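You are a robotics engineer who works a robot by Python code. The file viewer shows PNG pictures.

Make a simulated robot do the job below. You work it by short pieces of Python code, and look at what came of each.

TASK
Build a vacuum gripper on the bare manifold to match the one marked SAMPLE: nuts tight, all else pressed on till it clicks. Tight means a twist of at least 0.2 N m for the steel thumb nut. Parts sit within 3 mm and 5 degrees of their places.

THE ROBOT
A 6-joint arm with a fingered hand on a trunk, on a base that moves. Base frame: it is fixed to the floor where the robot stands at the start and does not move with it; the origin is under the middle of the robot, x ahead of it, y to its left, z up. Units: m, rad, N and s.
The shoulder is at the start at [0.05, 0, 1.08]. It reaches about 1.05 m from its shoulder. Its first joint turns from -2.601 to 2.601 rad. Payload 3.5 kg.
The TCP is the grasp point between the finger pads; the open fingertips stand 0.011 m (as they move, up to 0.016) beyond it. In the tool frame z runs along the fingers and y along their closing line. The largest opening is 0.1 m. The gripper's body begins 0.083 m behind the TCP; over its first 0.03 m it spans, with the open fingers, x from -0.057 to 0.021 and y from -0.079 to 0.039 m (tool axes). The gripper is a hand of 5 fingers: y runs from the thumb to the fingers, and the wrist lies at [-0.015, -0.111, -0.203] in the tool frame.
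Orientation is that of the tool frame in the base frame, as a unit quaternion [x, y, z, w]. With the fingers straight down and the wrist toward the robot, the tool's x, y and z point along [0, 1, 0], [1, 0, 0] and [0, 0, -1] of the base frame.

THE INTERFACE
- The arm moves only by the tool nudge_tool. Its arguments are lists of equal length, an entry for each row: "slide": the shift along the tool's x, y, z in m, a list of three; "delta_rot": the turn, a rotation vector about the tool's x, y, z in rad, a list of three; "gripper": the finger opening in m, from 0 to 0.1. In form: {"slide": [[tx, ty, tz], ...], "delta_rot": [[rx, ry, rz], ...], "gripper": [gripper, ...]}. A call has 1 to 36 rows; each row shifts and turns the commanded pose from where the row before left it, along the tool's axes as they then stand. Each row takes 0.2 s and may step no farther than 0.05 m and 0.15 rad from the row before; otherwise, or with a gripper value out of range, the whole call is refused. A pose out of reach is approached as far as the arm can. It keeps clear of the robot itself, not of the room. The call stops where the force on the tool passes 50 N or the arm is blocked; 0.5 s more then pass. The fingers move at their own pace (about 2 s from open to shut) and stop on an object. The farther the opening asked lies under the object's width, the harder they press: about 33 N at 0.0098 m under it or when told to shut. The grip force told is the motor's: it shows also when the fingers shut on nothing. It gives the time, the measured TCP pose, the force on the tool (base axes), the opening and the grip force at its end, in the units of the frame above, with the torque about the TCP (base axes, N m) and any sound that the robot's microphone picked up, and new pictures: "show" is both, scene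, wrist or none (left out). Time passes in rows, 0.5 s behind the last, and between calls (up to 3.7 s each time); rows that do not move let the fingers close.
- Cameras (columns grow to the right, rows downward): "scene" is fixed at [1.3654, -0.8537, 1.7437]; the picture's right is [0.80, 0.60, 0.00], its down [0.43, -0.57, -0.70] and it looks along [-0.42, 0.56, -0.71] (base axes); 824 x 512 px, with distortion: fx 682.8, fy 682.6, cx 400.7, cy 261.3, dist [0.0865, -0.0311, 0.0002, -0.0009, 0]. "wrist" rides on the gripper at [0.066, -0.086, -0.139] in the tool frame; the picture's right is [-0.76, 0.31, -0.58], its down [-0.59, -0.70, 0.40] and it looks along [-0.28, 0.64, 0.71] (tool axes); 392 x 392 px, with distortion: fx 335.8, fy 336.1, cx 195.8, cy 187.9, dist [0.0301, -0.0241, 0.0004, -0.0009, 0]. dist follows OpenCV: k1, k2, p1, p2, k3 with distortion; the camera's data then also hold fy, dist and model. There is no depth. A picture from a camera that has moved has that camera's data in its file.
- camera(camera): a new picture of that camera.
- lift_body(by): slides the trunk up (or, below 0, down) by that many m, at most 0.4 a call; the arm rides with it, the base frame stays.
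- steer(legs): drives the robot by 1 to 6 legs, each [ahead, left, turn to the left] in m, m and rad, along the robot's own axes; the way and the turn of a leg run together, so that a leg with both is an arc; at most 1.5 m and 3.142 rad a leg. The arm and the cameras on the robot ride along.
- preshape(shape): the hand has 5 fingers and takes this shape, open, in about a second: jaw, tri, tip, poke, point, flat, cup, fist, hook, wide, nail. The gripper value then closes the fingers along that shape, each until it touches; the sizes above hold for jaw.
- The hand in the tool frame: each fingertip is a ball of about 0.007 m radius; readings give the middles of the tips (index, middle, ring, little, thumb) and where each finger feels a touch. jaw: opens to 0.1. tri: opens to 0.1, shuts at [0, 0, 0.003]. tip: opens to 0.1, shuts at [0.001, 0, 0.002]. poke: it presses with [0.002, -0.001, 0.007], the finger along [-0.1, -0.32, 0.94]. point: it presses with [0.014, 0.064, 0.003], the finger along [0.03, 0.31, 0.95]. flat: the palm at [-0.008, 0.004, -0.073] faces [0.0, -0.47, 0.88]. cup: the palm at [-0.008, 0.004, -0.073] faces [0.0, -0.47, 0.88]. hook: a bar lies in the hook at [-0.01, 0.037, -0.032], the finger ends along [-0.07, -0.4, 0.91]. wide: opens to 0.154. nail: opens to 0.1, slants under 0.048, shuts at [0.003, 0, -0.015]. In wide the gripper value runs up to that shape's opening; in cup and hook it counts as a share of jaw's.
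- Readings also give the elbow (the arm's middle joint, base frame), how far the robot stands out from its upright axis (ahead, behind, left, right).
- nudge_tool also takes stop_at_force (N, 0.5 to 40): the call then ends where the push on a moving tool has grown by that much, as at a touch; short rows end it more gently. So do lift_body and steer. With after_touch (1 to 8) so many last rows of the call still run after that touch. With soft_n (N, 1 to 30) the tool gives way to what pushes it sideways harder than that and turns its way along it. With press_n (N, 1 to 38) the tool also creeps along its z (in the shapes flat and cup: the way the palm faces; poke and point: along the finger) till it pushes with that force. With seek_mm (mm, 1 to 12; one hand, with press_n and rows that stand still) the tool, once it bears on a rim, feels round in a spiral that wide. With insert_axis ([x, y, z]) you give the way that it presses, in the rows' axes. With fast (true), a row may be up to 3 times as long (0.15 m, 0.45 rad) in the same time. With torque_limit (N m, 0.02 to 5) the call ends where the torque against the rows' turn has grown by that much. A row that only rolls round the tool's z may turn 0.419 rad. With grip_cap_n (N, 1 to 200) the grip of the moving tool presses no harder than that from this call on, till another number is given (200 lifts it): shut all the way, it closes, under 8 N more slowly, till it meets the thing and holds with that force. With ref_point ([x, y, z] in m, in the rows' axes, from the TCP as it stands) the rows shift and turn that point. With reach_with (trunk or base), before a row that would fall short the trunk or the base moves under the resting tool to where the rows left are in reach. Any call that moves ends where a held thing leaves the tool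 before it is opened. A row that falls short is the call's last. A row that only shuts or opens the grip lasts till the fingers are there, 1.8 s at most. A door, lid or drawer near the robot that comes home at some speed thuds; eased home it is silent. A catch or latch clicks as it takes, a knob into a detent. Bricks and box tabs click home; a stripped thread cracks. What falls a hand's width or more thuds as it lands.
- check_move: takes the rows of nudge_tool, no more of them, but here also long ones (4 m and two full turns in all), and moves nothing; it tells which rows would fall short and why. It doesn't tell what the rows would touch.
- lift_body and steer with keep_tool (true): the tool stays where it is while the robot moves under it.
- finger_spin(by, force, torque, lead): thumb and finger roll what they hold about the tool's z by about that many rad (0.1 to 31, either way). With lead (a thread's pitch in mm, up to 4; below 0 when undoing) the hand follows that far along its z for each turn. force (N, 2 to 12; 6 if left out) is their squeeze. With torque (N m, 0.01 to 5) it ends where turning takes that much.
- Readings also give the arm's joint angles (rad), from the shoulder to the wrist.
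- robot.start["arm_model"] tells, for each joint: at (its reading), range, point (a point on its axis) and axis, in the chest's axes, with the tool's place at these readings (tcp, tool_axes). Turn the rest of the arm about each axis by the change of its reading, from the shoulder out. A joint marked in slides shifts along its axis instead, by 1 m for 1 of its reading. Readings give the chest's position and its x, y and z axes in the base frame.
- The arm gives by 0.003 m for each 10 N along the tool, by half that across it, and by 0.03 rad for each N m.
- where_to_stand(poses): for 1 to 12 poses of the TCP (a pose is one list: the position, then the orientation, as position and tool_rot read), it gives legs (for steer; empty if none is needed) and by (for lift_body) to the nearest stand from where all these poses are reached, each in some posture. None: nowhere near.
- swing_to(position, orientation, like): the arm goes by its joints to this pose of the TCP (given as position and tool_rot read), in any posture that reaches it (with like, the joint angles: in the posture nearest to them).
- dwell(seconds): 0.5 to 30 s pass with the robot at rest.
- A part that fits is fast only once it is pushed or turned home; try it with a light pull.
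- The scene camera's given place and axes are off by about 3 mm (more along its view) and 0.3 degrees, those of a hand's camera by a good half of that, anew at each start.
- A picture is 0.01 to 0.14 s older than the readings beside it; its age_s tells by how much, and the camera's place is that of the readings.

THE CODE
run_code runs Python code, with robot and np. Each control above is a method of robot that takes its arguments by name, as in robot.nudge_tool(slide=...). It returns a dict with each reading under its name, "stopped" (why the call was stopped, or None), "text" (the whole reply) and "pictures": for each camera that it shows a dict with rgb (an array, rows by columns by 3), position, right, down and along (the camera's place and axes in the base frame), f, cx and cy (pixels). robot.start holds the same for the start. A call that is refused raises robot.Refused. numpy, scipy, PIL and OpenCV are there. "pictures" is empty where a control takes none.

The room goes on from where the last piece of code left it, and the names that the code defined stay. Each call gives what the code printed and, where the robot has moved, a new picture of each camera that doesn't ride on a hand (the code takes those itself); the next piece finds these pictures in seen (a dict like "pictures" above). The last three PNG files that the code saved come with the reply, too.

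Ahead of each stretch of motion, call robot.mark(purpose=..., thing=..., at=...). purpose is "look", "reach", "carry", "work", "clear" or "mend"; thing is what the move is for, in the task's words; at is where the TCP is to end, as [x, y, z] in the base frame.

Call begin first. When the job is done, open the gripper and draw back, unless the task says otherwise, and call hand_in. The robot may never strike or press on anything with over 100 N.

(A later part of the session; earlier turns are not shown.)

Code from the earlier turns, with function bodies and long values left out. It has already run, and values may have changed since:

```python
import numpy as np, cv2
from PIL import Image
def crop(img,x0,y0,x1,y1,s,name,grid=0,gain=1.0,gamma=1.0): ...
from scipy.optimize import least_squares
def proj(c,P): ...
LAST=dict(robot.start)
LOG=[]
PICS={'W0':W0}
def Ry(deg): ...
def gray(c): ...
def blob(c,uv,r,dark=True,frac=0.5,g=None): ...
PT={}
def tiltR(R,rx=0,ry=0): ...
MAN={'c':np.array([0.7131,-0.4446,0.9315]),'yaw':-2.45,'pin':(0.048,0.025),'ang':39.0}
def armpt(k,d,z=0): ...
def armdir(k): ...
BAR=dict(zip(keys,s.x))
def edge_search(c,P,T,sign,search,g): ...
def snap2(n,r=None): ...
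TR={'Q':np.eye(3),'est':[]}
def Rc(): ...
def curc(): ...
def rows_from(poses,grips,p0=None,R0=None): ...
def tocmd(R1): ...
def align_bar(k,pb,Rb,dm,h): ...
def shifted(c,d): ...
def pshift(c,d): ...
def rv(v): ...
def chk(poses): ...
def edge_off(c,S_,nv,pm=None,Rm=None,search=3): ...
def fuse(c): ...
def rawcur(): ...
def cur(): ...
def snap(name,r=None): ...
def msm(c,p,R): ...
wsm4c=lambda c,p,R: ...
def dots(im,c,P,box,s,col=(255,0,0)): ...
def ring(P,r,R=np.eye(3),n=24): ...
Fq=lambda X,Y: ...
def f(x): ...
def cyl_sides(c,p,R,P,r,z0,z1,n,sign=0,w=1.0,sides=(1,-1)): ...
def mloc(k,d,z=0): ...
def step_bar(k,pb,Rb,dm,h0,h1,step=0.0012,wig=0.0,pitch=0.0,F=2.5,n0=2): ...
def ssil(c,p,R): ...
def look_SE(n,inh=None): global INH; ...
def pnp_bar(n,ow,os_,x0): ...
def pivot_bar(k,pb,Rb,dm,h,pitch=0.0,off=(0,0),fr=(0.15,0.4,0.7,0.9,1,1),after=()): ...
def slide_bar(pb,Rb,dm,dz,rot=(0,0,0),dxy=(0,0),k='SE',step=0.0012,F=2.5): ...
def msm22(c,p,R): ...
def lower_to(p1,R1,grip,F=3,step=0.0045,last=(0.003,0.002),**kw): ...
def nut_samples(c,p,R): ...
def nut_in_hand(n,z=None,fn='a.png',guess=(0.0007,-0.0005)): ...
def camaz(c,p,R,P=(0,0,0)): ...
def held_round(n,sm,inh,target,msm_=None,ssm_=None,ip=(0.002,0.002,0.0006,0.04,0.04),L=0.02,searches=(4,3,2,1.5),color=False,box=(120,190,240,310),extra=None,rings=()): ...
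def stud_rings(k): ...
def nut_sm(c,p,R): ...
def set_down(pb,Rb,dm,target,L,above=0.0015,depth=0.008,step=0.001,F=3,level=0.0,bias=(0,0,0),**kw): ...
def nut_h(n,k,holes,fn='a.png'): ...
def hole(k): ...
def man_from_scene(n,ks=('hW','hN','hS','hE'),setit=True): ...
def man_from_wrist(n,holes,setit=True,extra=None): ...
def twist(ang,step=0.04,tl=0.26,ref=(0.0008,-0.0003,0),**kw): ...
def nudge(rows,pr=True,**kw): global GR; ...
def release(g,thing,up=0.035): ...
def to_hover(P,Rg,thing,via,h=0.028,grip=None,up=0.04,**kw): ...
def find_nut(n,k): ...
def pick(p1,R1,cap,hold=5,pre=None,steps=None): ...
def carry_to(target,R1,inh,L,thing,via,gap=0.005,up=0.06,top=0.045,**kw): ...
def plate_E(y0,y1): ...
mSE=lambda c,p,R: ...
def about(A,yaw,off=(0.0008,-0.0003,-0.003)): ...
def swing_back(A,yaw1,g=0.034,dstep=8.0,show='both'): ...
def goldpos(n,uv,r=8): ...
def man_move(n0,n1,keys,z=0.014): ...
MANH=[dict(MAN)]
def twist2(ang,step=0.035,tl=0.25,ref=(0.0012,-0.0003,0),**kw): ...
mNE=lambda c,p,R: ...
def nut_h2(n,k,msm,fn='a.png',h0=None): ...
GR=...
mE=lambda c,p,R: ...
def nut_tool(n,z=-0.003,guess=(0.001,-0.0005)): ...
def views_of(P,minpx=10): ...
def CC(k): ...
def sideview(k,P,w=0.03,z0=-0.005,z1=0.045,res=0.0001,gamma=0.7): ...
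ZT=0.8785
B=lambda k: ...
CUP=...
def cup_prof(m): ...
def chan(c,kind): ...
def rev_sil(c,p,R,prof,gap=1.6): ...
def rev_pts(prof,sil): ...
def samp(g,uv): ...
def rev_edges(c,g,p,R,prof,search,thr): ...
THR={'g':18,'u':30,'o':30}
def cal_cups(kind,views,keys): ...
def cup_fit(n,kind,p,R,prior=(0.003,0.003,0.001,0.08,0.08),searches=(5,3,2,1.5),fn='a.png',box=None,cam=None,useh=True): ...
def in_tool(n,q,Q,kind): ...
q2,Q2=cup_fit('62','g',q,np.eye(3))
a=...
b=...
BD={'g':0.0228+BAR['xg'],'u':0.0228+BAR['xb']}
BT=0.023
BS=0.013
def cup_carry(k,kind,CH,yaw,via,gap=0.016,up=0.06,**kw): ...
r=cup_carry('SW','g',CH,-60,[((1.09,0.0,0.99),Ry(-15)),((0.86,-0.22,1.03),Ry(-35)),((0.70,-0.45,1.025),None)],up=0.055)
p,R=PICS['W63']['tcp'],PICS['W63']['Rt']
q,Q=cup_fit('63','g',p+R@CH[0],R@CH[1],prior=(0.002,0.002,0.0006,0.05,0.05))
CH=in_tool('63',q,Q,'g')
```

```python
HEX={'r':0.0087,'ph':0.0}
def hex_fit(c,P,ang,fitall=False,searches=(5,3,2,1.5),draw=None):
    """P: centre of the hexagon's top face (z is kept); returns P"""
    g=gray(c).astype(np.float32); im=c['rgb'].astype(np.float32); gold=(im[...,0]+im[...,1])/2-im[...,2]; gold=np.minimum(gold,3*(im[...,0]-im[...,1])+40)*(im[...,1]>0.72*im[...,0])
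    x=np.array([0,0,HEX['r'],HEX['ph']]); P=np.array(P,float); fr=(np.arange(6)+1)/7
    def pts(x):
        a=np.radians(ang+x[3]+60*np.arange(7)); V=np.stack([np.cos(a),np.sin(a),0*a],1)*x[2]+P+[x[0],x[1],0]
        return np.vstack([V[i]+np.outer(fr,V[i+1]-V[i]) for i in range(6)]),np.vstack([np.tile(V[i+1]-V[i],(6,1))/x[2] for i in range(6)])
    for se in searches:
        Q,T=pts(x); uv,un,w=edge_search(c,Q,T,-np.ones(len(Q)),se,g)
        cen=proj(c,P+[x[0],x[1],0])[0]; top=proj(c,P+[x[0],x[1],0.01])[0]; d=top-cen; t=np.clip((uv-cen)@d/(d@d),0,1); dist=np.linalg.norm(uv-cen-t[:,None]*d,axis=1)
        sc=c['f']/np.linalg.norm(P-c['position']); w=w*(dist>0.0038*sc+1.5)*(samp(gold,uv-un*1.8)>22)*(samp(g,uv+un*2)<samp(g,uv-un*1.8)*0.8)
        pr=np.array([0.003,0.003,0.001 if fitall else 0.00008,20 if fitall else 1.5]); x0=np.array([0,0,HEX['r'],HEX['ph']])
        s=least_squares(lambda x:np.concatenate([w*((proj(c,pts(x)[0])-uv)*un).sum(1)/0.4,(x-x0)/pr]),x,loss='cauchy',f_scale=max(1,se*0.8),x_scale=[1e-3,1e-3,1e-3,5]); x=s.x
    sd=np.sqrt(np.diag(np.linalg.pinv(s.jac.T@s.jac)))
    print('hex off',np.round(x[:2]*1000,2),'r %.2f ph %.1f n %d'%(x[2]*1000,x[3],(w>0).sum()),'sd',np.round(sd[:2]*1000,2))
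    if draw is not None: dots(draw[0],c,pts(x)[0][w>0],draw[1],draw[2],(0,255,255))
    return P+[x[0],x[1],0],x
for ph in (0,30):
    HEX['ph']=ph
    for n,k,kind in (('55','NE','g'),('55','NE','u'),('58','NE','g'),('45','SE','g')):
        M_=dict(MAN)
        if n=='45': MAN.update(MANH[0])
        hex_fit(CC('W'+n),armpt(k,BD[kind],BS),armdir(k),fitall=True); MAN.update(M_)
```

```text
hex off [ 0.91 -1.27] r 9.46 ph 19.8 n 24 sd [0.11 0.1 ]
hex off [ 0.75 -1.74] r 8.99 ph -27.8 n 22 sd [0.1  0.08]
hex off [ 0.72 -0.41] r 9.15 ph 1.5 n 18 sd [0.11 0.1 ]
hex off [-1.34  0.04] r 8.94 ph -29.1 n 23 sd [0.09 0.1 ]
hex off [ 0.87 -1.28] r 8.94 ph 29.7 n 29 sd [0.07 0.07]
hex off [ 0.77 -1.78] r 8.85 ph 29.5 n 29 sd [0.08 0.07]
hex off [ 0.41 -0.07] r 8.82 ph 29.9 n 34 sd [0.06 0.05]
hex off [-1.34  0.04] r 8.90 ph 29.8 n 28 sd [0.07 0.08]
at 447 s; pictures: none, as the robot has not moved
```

```python
HEX.update(r=0.00888,ph=30)
def learn(p0,p1plan,p1,gain=0.8):
    D=p1plan-p0; d=np.cross(D,p1-p1plan)/(D@D+0.2**2)*gain; TR['est']=[rv(d)@e for e in TR['est']]; print('tilt estimate mended by',np.round(d,4))
def held_fit(n,kind,CH,fn='a.png',zs=0.0005,ys=0.0005,tilt=0.05,searches=(5,3,2,1.5),ymid=None):
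    """cup in the tool frame, with the fingertips as a prior and a free edge bias"""
    m=CUP[kind]; c=CC('W'+n); g=chan(c,kind); prof=cup_prof(m); p,R=PICS['W'+n]['tcp'],PICS['W'+n]['Rt']; tips=PICS['W'+n]['tips']; W=np.array([0,0,m['grip']])
    w0=CH[0]+CH[1]@W; w0[1]=(tips[0,1]+tips[4,1])/2+0.0006 if ymid is None else ymid; pr=np.array([0.003,ys,zs,tilt,tilt,0.4]); x=np.zeros(6)
    def ps(x): B=rv([x[3],x[4],0])@CH[1]; return p+R@(w0+x[:3]-B@W),R@B
    for se in searches:
        q,Q=ps(x); sil,uv,N=rev_edges(c,g,q,Q,prof,se,THR[kind]); P=rev_pts(prof,sil)[0]
        hb=np.array(blob(c,blob(c,proj(c,q+Q@[0,0,m['zh']])[0],7 if se>4 else 5),4))
        def f(x):
            q,Q=ps(x); e=np.concatenate([(((proj(c,P@Q.T+q)-uv)*N).sum(1)+x[5])/0.6,(proj(c,q+Q@[0,0,m['zh']])[0]-hb)/0.3]); k=max(1,se*0.8)
            return np.concatenate([np.sign(e)*k*np.sqrt(np.log1p((e/k)**2)),x/pr])
        s=least_squares(f,x,x_scale=pr); x=s.x
    q,Q=ps(x); a,B=R.T@(q-p),R.T@Q
    print('waist in tool',np.round((a+B@W)*1000,1),'axis in tool',np.round(B[:,2],3),'axis',np.round(Q[:,2],3),'bias %.2f n %d med %.2f'%(x[5],len(P),np.median(np.abs(s.fun))*0.6))
    box=(110,195,240,305); im=crop(c['rgb'],*box,8,fn,10,gamma=0.7); dots(im,c,P@Q.T+q,box,8); dots(im,c,q+Q@[0,0,m['zh']],box,8,(255,255,0))
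    Image.fromarray(im).save(fn); return q,Q,(a,B),(im,box,8)
def cup_over(n,k,kind,CH,**kw):
    q,Q,CH2,dr=held_fit(n,kind,CH,**kw); H,x=hex_fit(CC('W'+n),armpt(k,BD[kind],BS),armdir(k),draw=dr); Image.fromarray(dr[0]).save('a.png')
    top=H+[0,0,BT-BS]; print('cup lower end - barb top',np.round((q-top)*1000,2)); return q,Q,CH2,top
CH0=in_tool('62',q2,Q2,'g')
learn(PICS['W62']['tcp'],np.array([0.5916,-0.5143,0.9954]),PICS['W63']['tcp'])
q,Q,CH,top=cup_over('63','SW','g',CH0)
```

```text
waist in tool [ 2.5 -1.2  1.8] axis in tool [ 0.013 -0.018 -1.   ]
tilt estimate mended by [ 0.0023 -0.0026 -0.0018]
waist in tool [ 3.8 -0.8  1.8] axis in tool [-0.032 -0.004 -0.999] axis [-0.034 -0.038  0.999] bias -0.46 n 57 med 0.21
hex off [ 0.67 -0.9 ] r 8.85 ph 30.3 n 22 sd [0.08 0.11]
cup lower end - barb top [ 0.23  3.41 12.34]
at 447 s; pictures: a.png
```

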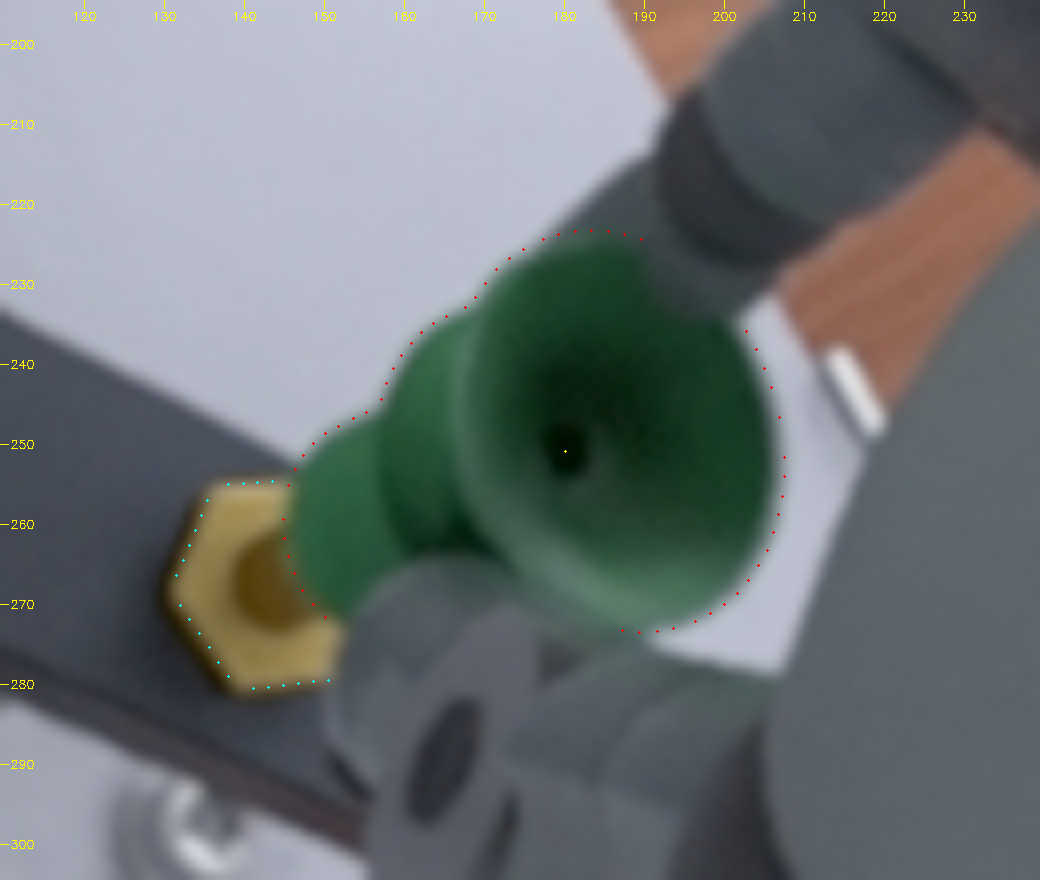

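```python
r=set_down(q,Q,np.zeros(3),top,0.0,above=0.002,depth=0.011,step=0.0013,F=4,level=0.85)
snap2('64',r); q,Q,CH,dr=held_fit('64','g',CH); print('lower end - barb top',np.round((q-top)*1000,2))
```

```text
tcp z with the lower end at the target 0.9795
t 450.5 p [ 0.5911 -0.516   0.9707] yaw -59.74 zaxis [-0.0223 -0.0019 -0.9997] F [1.3, -0.6, 2.5] M [0.03, 0.01, -0.02] open 0.0151 g 14.7 stopped None
    fingertips: [[0.0013, 0.0126, 0.0028], [-0.008, -0.0154, -0.0482], [-0.0228, -0.019, -0.0541], [-0.0317, -0.0174, -0.062], [0.0013, -0.0185, 0.0032]]
    touch: [[0.0012, 0.0091, 0.0025], -, -, -, [0.0021, -0.0124, 0.002]]
    joint angles: [1.073, 1.506, 0.0, 0.04, 0.0, -0.869, -0.037]
    joints allow a turn about the tool's z of: [2.269, -2.269]
waist in tool [ 2.6 -1.6  1.5] axis in tool [-0.071 -0.019 -0.997] axis [-0.048 -0.017  0.999] bias -0.39 n 57 med 0.30
lower end - barb top [ 0.17  0.41 -8.28]
at 451 s; pictures: scene, a.png
```

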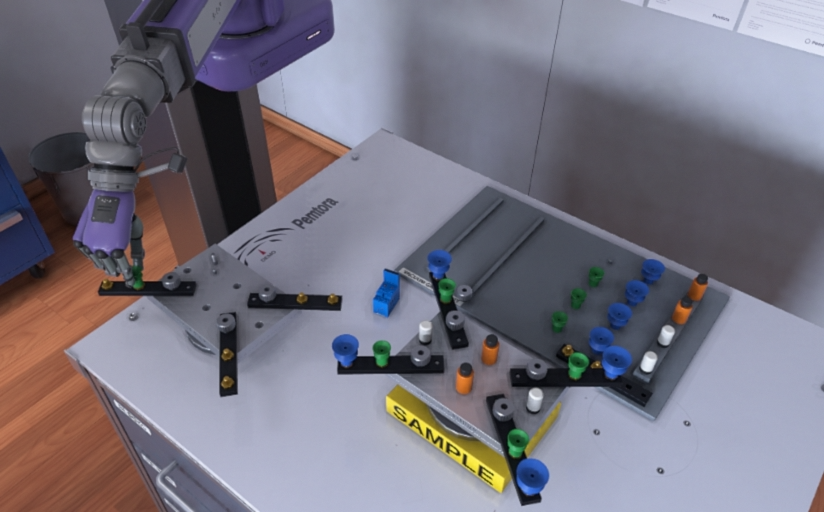

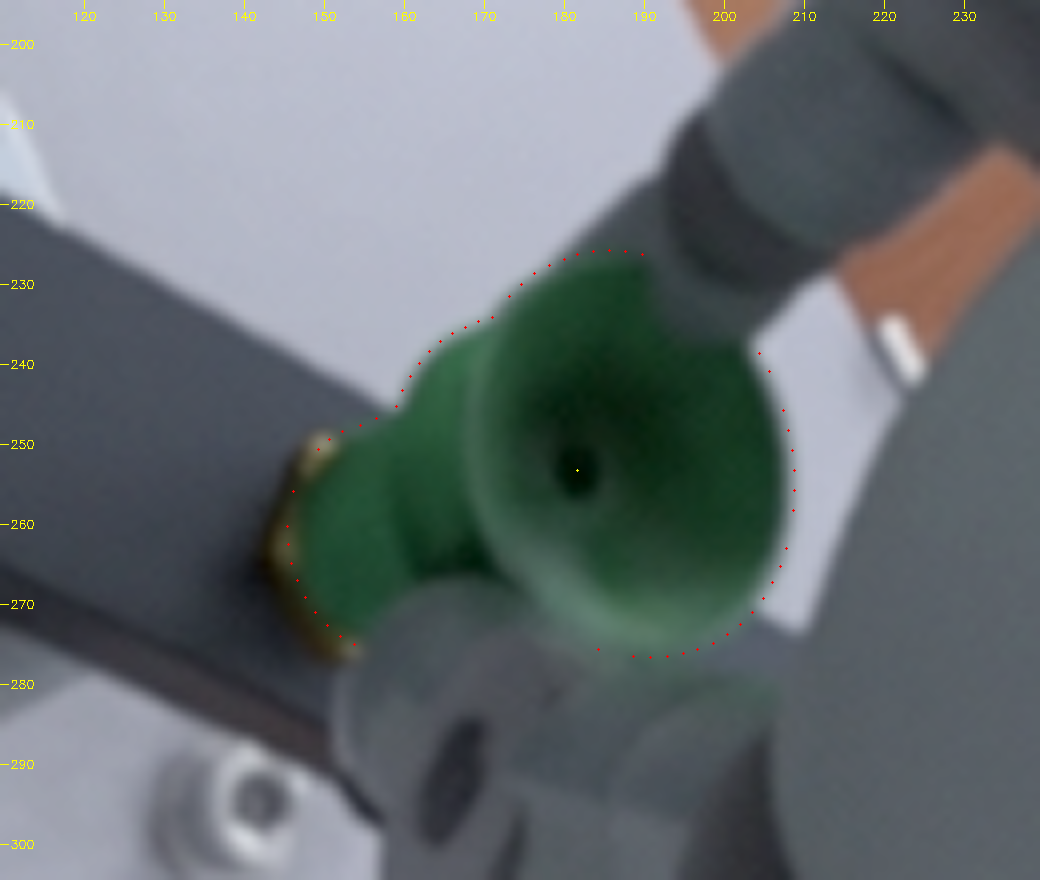

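```python
def chan(c,kind):
    im=c['rgb'].astype(np.float32)
    if kind=='g': return im[...,1]-np.maximum((im[...,0]+im[...,2])/2,im[...,0]*1.1)
    if kind=='u': return im[...,2]-(im[...,0]+im[...,1])/2
    if kind=='o': return im[...,0]-(im[...,1]*0.4+im[...,2]*0.6)
    return gray(c).astype(np.float32)
def press(F,n=6,cap=None,show='both',**kw):
    rows=dict(slide=[[0,0,0]]*n,delta_rot=[[0,0,0]]*n,gripper=[GR]*n)
    if cap: kw['grip_cap_n']=cap
    return nudge(rows,press_n=F,show=show,**kw)
robot.mark(purpose='work',thing='green suction cup',at=[float(v) for v in cur()[0]-[0,0,0.002]])
r=press(10,6,cap=20)
snap2('65',r); q,Q,CH,dr=held_fit('65','g',CH); print('lower end - barb top',np.round((q-top)*1000,2)); print(r['text'])
```

```text
t 452.0 p [ 0.5929 -0.5157  0.9694] yaw -59.74 zaxis [-0.0204 -0.0014 -0.9998] F [2.3, 2.6, 12.4] M [0.08, 0.01, -0.03] open 0.0155 g 20.0 stopped None
    mean force: [1.62, 1.03, 7.41]
    fingertips: [[0.0013, 0.0126, 0.0028], [-0.008, -0.0154, -0.0482], [-0.0228, -0.019, -0.0541], [-0.0317, -0.0174, -0.062], [0.0026, -0.0173, 0.0025]]
    touch: [[0.0011, 0.0101, 0.0029], -, -, -, [0.001, -0.0117, 0.0015]]
    joint angles: [1.072, 1.503, 0.0, 0.04, 0.002, -0.866, -0.037]
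    joints allow a turn about the tool's z of: [2.269, -2.269]
    heard: snap
waist in tool [ 2.4 -0.7  0.9] axis in tool [-0.036  0.014 -0.999] axis [-0.002 -0.028  1.   ] bias -0.16 n 51 med 0.23
lower end - barb top [ 0.41  0.19 -8.75]
clock: 452.0
position: [0.5929, -0.5157, 0.9694]
tool_rot: [0.965, 0.261, -0.01, -0.002]
ft_force: [2.3, 2.6, 12.4]
mean force: [1.62, 1.03, 7.41]
moment: [0.08, 0.01, -0.03]
opening: 0.0155
grasp_force: 20.0
shape: tip
fingertips: [[0.0013, 0.0126, 0.0028], [-0.008, -0.0154, -0.0482], [-0.0228, -0.019, -0.0541], [-0.0317, -0.0174, -0.062], [0.0026, -0.0173, 0.0025]]
touch: [[0.0011, 0.0101, 0.0029], -, -, -, [0.001, -0.0117, 0.0015]]
joint angles: [1.072, 1.503, 0.0, 0.04, 0.002, -0.866, -0.037]
elbow: [0.481, -0.3408, 1.1795]
joints allow a turn about the tool's z of: [2.269, -2.269]
trunk travel left (down, up): [-0.704, 0.006]
robot x, y, heading: [0.2308, 0.0273, -0.003]
stands out: [0.403, 0.342, 0.31, 0.596]
chest position: [0.2299, 0.0285, 1.2081]
chest axes: [[1.0, -0.0002, 0.0002], [0.0002, 1.0, -0.0003], [-0.0002, 0.0003, 1.0]]
heard: snap
at 452 s; pictures: scene, a.png
```

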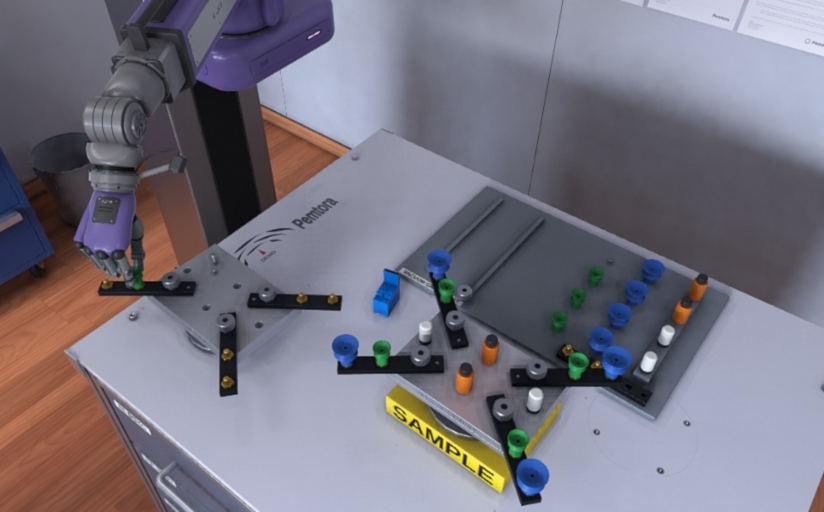

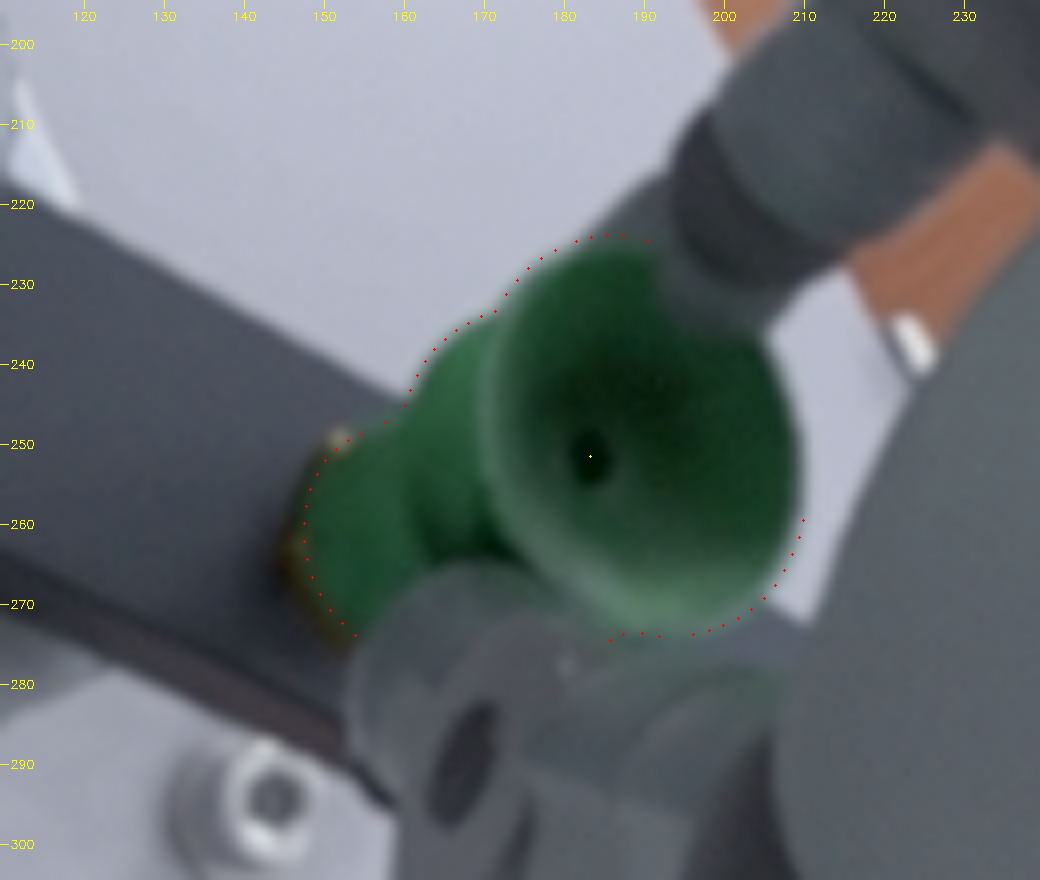

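```python
def pull(Fp=3.0,step=0.0012,nmax=8,show='none',**kw):
    F0=LAST['ft_force'][2]; p0,R0=curc(); z0=p0[2]
    poses=[(p0+[0,0,step*(i+1)],R0) for i in range(nmax)]
    r=nudge(rows_from(poses,[GR]*nmax),stop_at_force=float(max(1,F0+Fp)),show=show,**kw); print('rose by %.1f mm, Fz %.1f'%((r['position'][2]-z0)*1000,r['ft_force'][2])); return r
r=pull()
```

```text
t 453.9 p [ 0.5917 -0.5154  0.9747] yaw -59.74 zaxis [-0.0228  0.     -0.9997] F [1.2, 1.1, -1.1] M [0.03, -0.01, -0.02] open 0.0143 g 20.0 stopped None
    fingertips: [[0.0013, 0.0126, 0.0028], [-0.008, -0.0154, -0.0482], [-0.0228, -0.019, -0.0541], [-0.0317, -0.0174, -0.062], [0.0009, -0.017, 0.0017]]
    touch: [[0.0014, 0.0099, 0.0036], -, -, -, [0.0001, -0.0126, 0.0019]]
    joint angles: [1.072, 1.513, 0.0, 0.038, 0.0, -0.878, -0.035]
    joints allow a turn about the tool's z of: [2.269, -2.269]
    heard: pop
rose by 4.9 mm, Fz -1.1
at 454 s; pictures: scene
```

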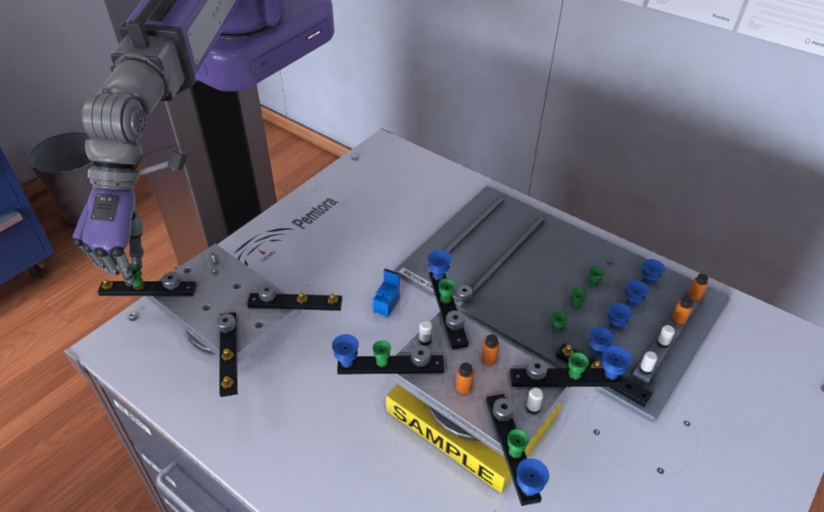

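```python
snap2('66'); q,Q,CH,dr=held_fit('66','g',CH); print('lower end - barb top',np.round((q-top)*1000,2))
p0,R0=curc(); robot.mark(purpose='mend',thing='green suction cup',at=[float(v) for v in p0-[0,0,0.005]])
up=top[2]+0.001-q[2]; zs=[up*0.5,up,up,up-0.002,up-0.004,up-0.006,up-0.008,up-0.0095,up-0.0105]
r=nudge(rows_from([(p0+[0,0,z],R0) for z in zs],[0]*len(zs)),show='none')
if r['ft_force'][2]<6:
    r=press(10,7)
snap2('67'); q,Q,CH,dr=held_fit('67','g',CH); print('lower end - barb top',np.round((q-top)*1000,2))
```

```text
waist in tool [ 2.  -1.3  0.8] axis in tool [-0.055 -0.007 -0.998] axis [-0.029 -0.02   0.999] bias -0.37 n 51 med 0.19
lower end - barb top [-0.42  0.52 -4.05]
t 456.0 p [ 0.5916 -0.5154  0.9707] yaw -59.74 zaxis [-0.0223 -0.0019 -0.9997] F [2.3, 0.4, 2.4] M [0.03, 0.0, 0.02] open 0.014 g 19.8 stopped None
    fingertips: [[0.0013, 0.0126, 0.0028], [-0.008, -0.0154, -0.0482], [-0.0228, -0.019, -0.0541], [-0.0317, -0.0174, -0.062], [0.0009, -0.017, 0.0017]]
    touch: [[0.0014, 0.01, 0.0033], -, -, -, [-0.0008, -0.0134, 0.0016]]
    joint angles: [1.072, 1.506, 0.0, 0.04, 0.002, -0.867, -0.037]
    joints allow a turn about the tool's z of: [2.269, -2.269]
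    heard: snap
t 457.6 p [ 0.5916 -0.5151  0.9684] yaw -59.73 zaxis [-0.0198 -0.0033 -0.9998] F [4.9, 0.7, 11.1] M [0.08, -0.01, 0.07] open 0.0146 g 19.8 stopped None
    mean force: [3.32, 1.48, 7.77]
    fingertips: [[0.0013, 0.0126, 0.0028], [-0.008, -0.0154, -0.0482], [-0.0228, -0.019, -0.0541], [-0.0317, -0.0174, -0.062], [0.0009, -0.017, 0.0017]]
    touch: [[0.0013, 0.0104, 0.0023], -, -, -, [-0.0001, -0.0117, 0.0028]]
    joint angles: [1.073, 1.501, 0.0, 0.04, 0.002, -0.864, -0.038]
    joints allow a turn about the tool's z of: [2.269, -2.269]
waist in tool [ 2.  -0.9  0.5] axis in tool [-0.05   0.004 -0.999] axis [-0.021 -0.025  0.999] bias -0.18 n 55 med 0.22
lower end - barb top [-0.11  0.01 -9.5 ]
at 458 s; pictures: scene, a.png
```

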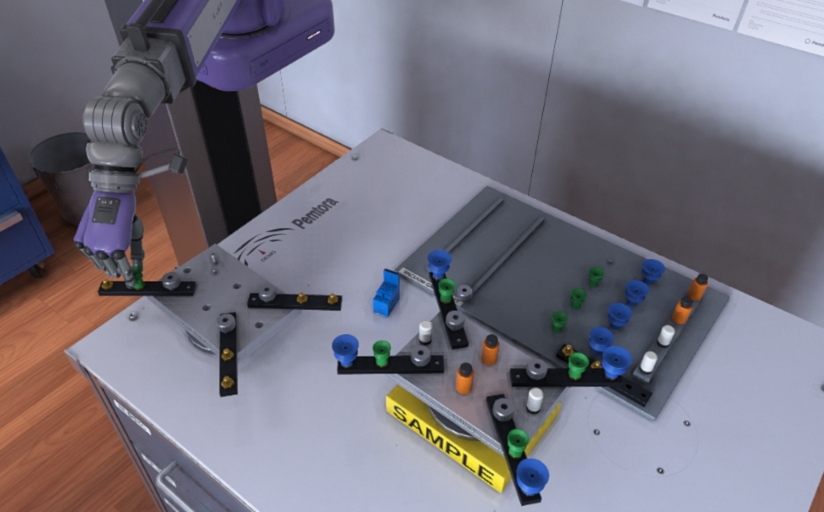

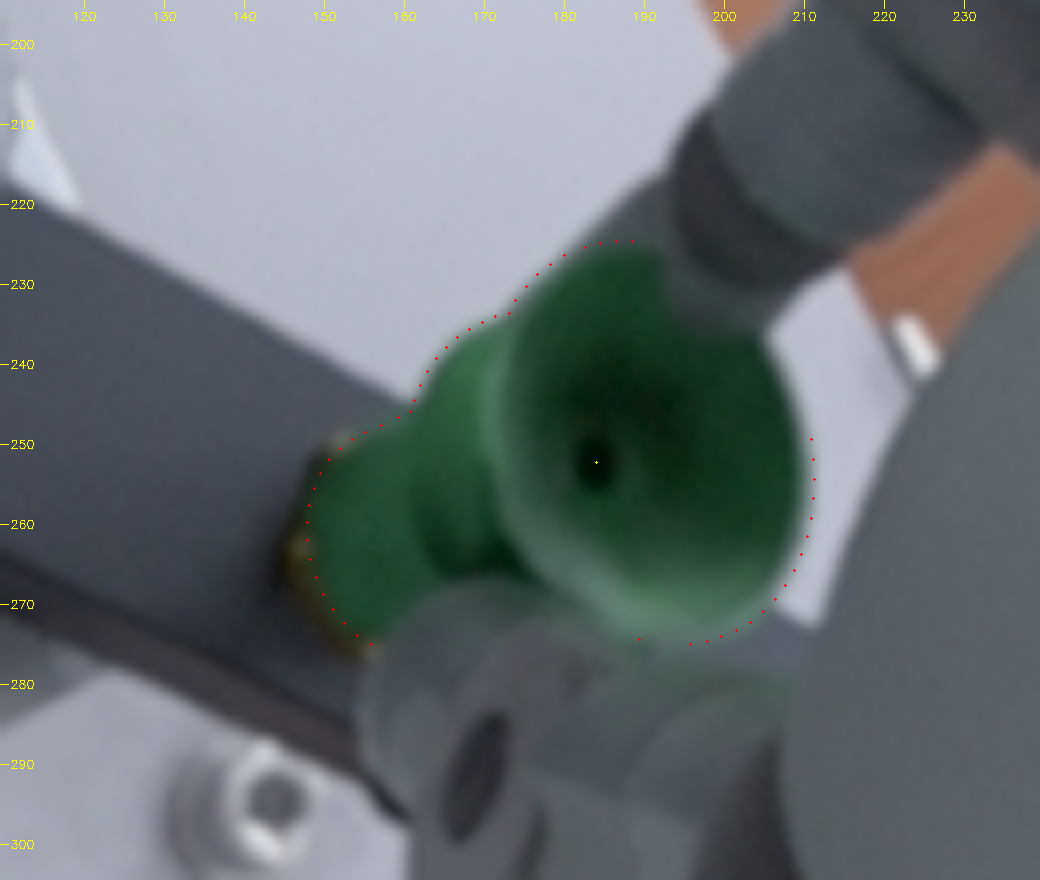

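```python
robot.mark(purpose='work',thing='green suction cup',at=[float(v) for v in cur()[0]+[0,0,0.001]])
p0,R0=curc()
poses=[(p0+[0.0003,0,0.0018],R0),(p0+[0.0006,0,0.0034],R0)]; poses+=[poses[-1]]*3
r=nudge(rows_from(poses,[0]*len(poses)),show='none')
```

```text
t 458.7 p [ 0.5933 -0.5152  0.969 ] yaw -59.63 zaxis [-0.0228  0.     -0.9997] F [2.4, 2.5, 4.8] M [0.07, -0.01, 0.02] open 0.0145 g 19.8 stopped None
    mean force: [2.55, 2.94, 4.0]
    fingertips: [[0.0013, 0.0126, 0.0028], [-0.008, -0.0154, -0.0482], [-0.0228, -0.019, -0.0541], [-0.0317, -0.0174, -0.062], [0.0009, -0.017, 0.0017]]
    touch: [[0.0008, 0.0103, 0.0024], -, -, -, [0.0013, -0.0138, 0.0025]]
    joint angles: [1.072, 1.504, 0.0, 0.04, 0.002, -0.867, -0.037]
    joints allow a turn about the tool's z of: [2.269, -2.269]
at 459 s; pictures: scene
```

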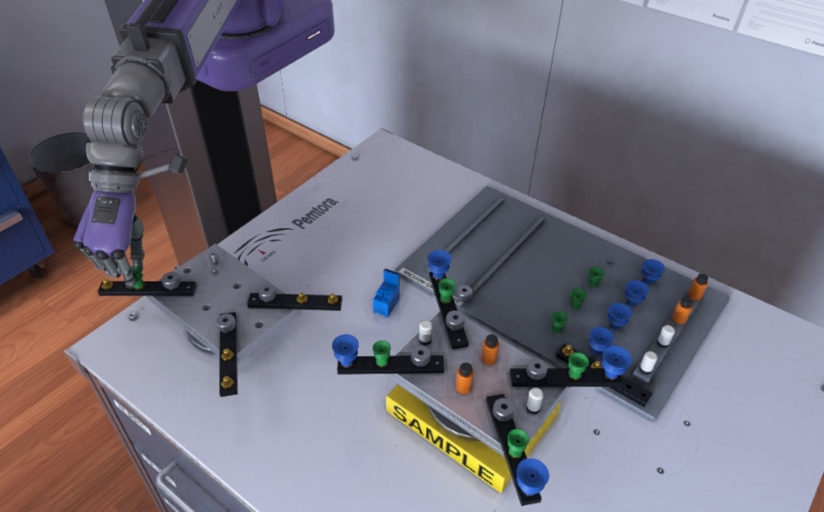

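```python
p0,R0=curc()
poses=[(p0+[0.0002,0.0003,0.0016],R0),(p0+[0.0003,0.0005,0.0027],R0)]; poses+=[poses[-1]]*3
r=nudge(rows_from(poses,[0]*len(poses)),show='wrist')
snap2('68',r); q,Q,CH,dr=held_fit('68','g',CH); print('lower end - barb top',np.round((q-top)*1000,2))
```

```text
t 459.8 p [ 0.5938 -0.5151  0.9695] yaw -59.74 zaxis [-0.0228  0.     -0.9997] F [0.9, 1.9, -2.0] M [0.04, 0.0, 0.02] open 0.0138 g 20.1 stopped None
    mean force: [0.55, 1.99, -1.31]
    fingertips: [[0.0013, 0.0126, 0.0028], [-0.008, -0.0154, -0.0482], [-0.0228, -0.019, -0.0541], [-0.0317, -0.0174, -0.062], [0.0003, -0.0186, 0.0028]]
    touch: [[0.0006, 0.0108, 0.0032], -, -, -, [0.0001, -0.0128, 0.002]]
    joint angles: [1.07, 1.506, 0.0, 0.04, -0.002, -0.869, -0.035]
    joints allow a turn about the tool's z of: [2.269, -2.269]
waist in tool [ 2.5 -1.9  0.3] axis in tool [-0.034  0.    -0.999] axis [-0.006 -0.017  1.   ] bias -0.38 n 50 med 0.22
lower end - barb top [ 0.41  0.66 -8.61]
at 460 s; pictures: scene, a.png
```

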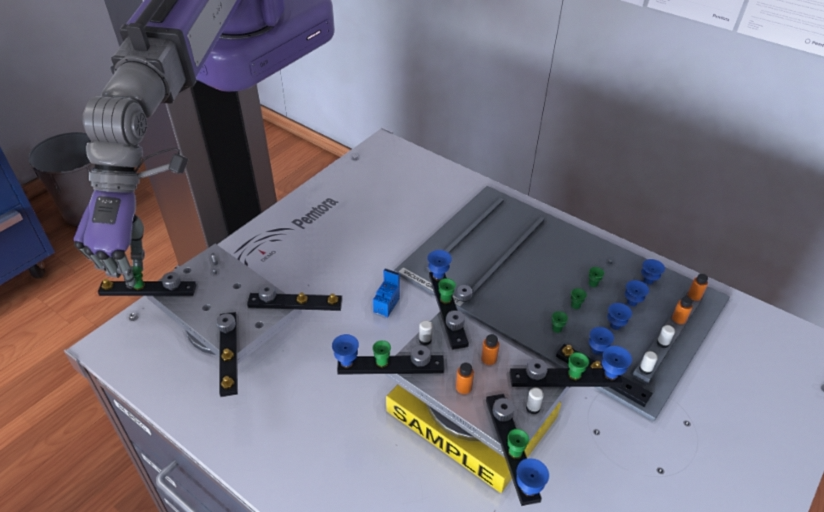

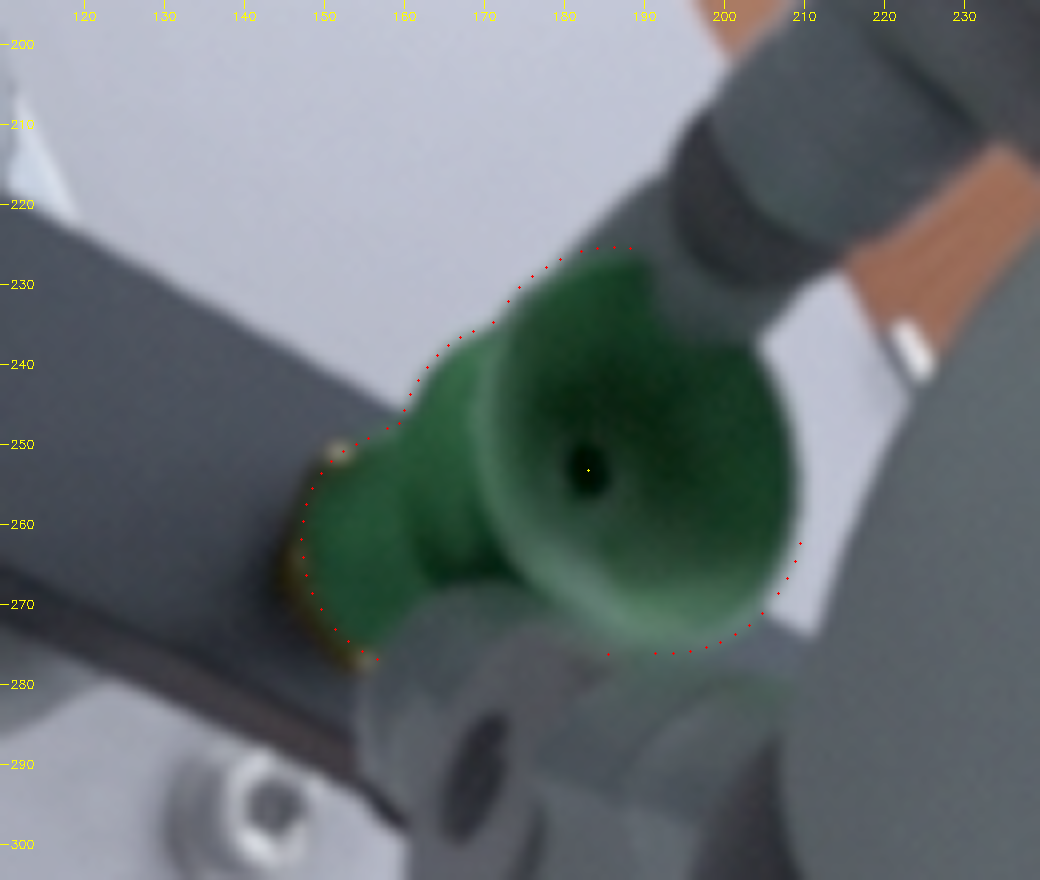

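```python
r=release(0.036,'green suction cup')
def cup_hover(key,kind,yaw,via,h=0.03,up=0.05,tilt=0,grip=None):
    Rg=tocmd(tiltR(Ry(yaw),rx=tilt)); P=np.array([*PT[key][:2],ZT+CUP[kind]['grip']+0.0033]); p0=cur()[0]
    r=to_hover(P,Rg,CUP[kind]['name'],[(v[0],tocmd(v[1]) if v[1] is not None else Rg) for v in via],h=h,grip=grip or CUP[kind]['open'],up=up)
    return r,p0,P+[0,0,h]
r,p0,pp=cup_hover('g2','g',-15,[((0.70,-0.44,1.025),Ry(-55)),((0.87,-0.21,1.02),Ry(-35)),((1.10,-0.04,0.99),None)])
snap2('69',r); learn(p0,pp,cur()[0])
q,Q=cup_fit('69','g',[*PT['g2'][:2],ZT],np.eye(3),prior=(0.003,0.003,0.0004,0.001,0.001))
man_from_scene('69')
crop(PICS['S69']['rgb'],80,230,360,410,4,'b.png',20,gamma=0.8);
```

```text
t 465.0 p [ 0.5932 -0.5166  0.9709] yaw -59.74 zaxis [-0.0223 -0.0019 -0.9997] F [0.0, 0.3, -0.7] M [0.0, -0.01, -0.01] open 0.0303 g 0.0 stopped None
    mean force: [-0.04, 0.12, -0.1]
    fingertips: [[-0.0002, 0.0244, 0.0039], [-0.0084, -0.0118, -0.0326], [-0.0236, -0.0155, -0.0405], [-0.0334, -0.0165, -0.0496], [0.0, -0.026, 0.0031]]
    joint angles: [1.072, 1.506, 0.0, 0.04, 0.0, -0.869, -0.035]
    joints allow a turn about the tool's z of: [2.269, -2.269]
t 470.6 p [ 1.1436 -0.015   0.9319] yaw -15.27 zaxis [-0.0008 -0.0056 -1.    ] F [0.5, 0.2, -0.2] M [0.02, -0.01, 0.01] open 0.0303 g 0.0 stopped None
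    fingertips: [[-0.0002, 0.0244, 0.0039], [-0.0084, -0.0118, -0.0326], [-0.0236, -0.0155, -0.0405], [-0.0334, -0.0165, -0.0496], [0.0, -0.026, 0.0031]]
    joint angles: [0.038, 1.475, 0.0, 0.278, -0.187, -0.85, 0.304]
    joints allow a turn about the tool's z of: [0.873, -1.047]
tilt estimate mended by [-0.0014  0.0016  0.0013]
cup low end [ 1.1442 -0.0149  0.8784] axis [ 0. -0.  1.] n 69 med 0.10 sd [0.1 0.2 0.3 1.  1. ]
manifold [ 0.7042 -0.4464 -3.7791] moved [-0.1 -0. ] -0.01 res [ 0.  -0.   0.  -0.1  0.1  0.2 -0.2 -0. ]
at 471 s; pictures: scene, a.png, b.png
```

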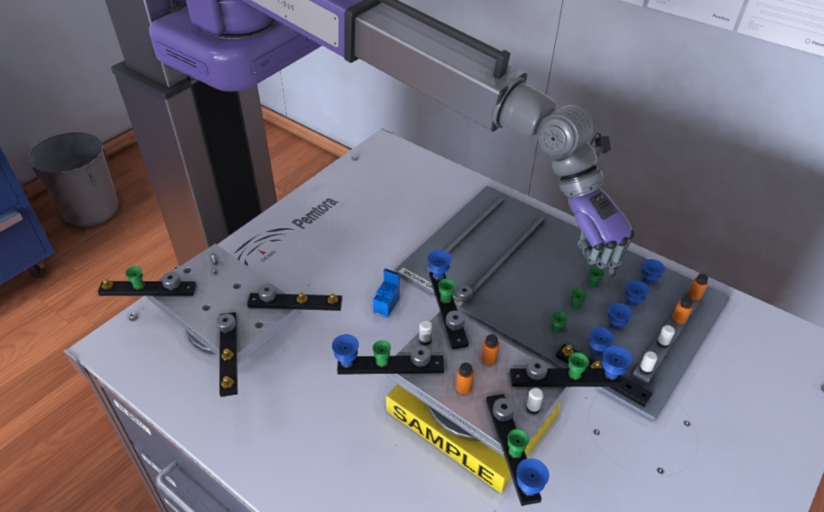

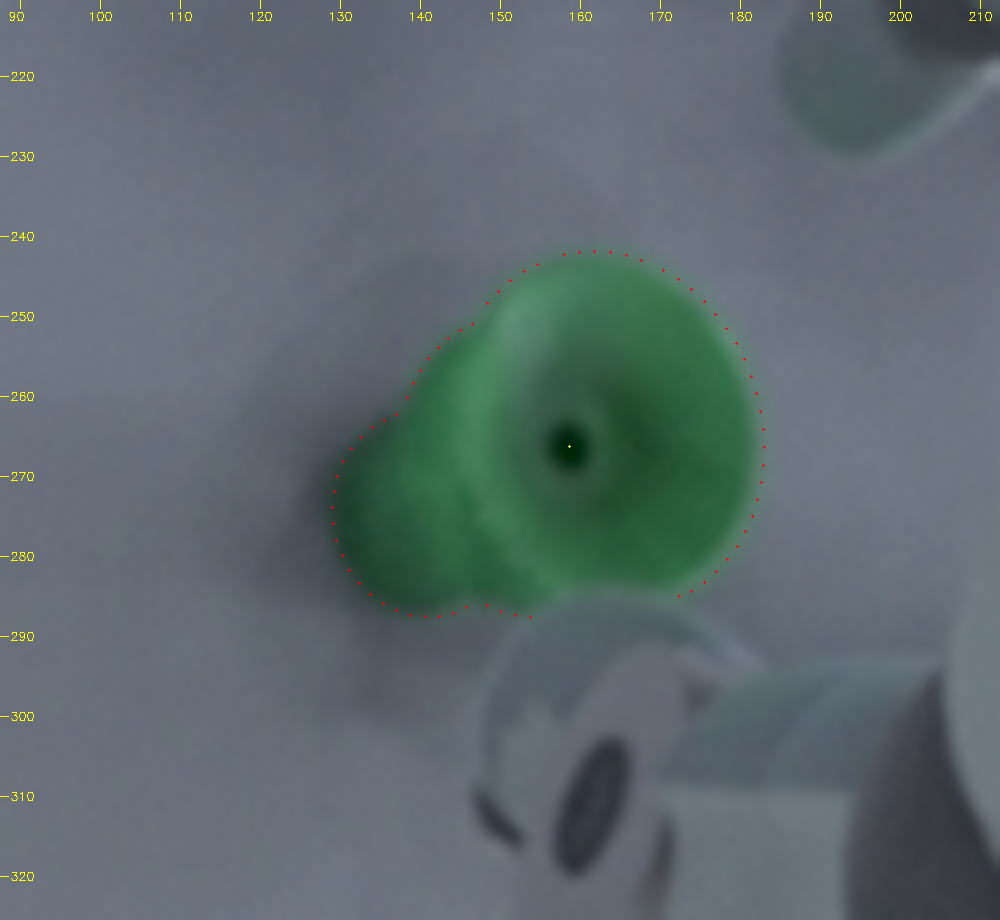

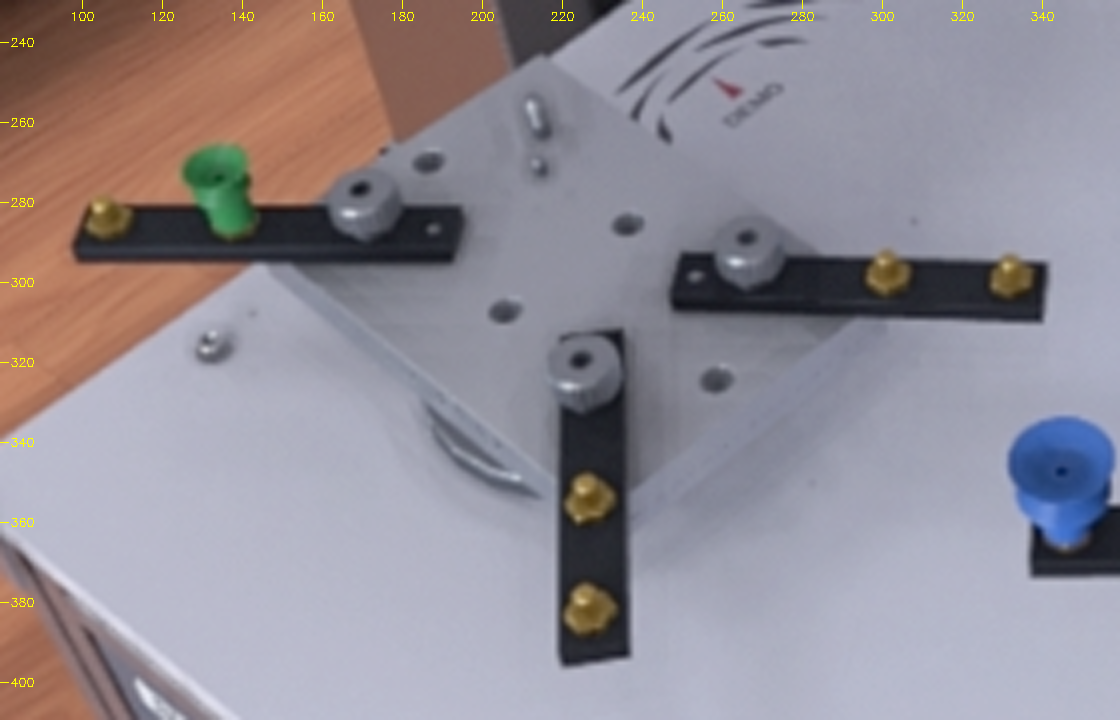

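```python
def cup_pick(n,kind,q,off=(0.0004,-0.0006,0.0028),cap=15):
    R=Rc(); Rm=cur()[1]; r=pick(q+[0,0,CUP[kind]['grip']+0.0003]-Rm@np.array(off),R,cap,hold=4)
    snap2(n,r); q2,Q2=cup_fit(n,kind,q+[0,0,0.0007],np.eye(3),prior=(0.003,0.003,0.0005,0.08,0.08),fn='b.png'); return in_tool(n,q2,Q2,kind)
CH=cup_pick('70','g',q)
ok=LAST['grasp_force']>6 and abs((CH[0]+CH[1]@[0,0,0.0225])[0]-0.001)<0.003 and CH[1][2,2]<-0.995
if ok:
    p0=cur()[0]
    r=cup_carry('SE','g',CH,-100,[((1.09,-0.04,0.99),Ry(-20)),((0.87,-0.22,1.03),Ry(-55)),((0.815,-0.47,1.025),None)],up=0.055,gap=0.014)
    snap2('71',r); q,Q,CH,top=cup_over('71','SE','g',CH)
```

```text
t 473.8 p [ 1.1452 -0.0163  0.9041] yaw -15.27 zaxis [-0.0008 -0.0056 -1.    ] F [-0.6, 0.0, -0.9] M [0.02, 0.0, -0.01] open 0.0208 g 14.9 stopped None
    mean force: [-0.09, 0.01, -0.01]
    fingertips: [[0.0005, 0.014, 0.0032], [-0.0079, -0.0155, -0.0451], [-0.0228, -0.0195, -0.0507], [-0.032, -0.018, -0.0599], [-0.0006, -0.0185, 0.0021]]
    touch: [[0.0011, 0.0103, 0.0026], -, -, -, [0.0003, -0.0135, 0.0012]]
    joint angles: [0.04, 1.438, 0.0, 0.281, -0.19, -0.813, 0.311]
    joints allow a turn about the tool's z of: [0.873, -1.047]
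cup low end [ 1.1451 -0.0155  0.8791] axis [-0.005  0.005  1.   ] n 61 med 0.08 sd [0.2 0.2 0.3 7.1 6.9]
waist in tool [ 1.1 -1.1  2.5] axis in tool [-0.001 -0.007 -1.   ]
t 478.9 p [ 0.8035 -0.5251  0.9934] yaw -99.87 zaxis [-0.0015  0.0062 -1.    ] F [0.3, -0.8, 0.3] M [0.0, -0.01, -0.02] open 0.0204 g 14.6 stopped None
    fingertips: [[0.0019, 0.0127, 0.0028], [-0.0074, -0.0164, -0.0493], [-0.0231, -0.0185, -0.0547], [-0.032, -0.0173, -0.064], [0.0016, -0.0174, 0.0028]]
    touch: [[0.0015, 0.0102, 0.0027], -, -, -, [0.0021, -0.013, 0.0012]]
    joint angles: [0.698, 1.555, 0.0, 0.209, -0.574, -1.253, 1.143]
    joints allow a turn about the tool's z of: [1.222, -2.793]
waist in tool [ 2.2 -1.3  2.4] axis in tool [-0.015 -0.027 -1.   ] axis [-0.01   0.021  1.   ] bias -0.25 n 54 med 0.14
hex off [-0.25  0.6 ] r 8.80 ph 30.2 n 29 sd [0.1  0.09]
cup lower end - barb top [ 0.32  1.04 13.57]
at 479 s; pictures: scene, b.png, a.png
```

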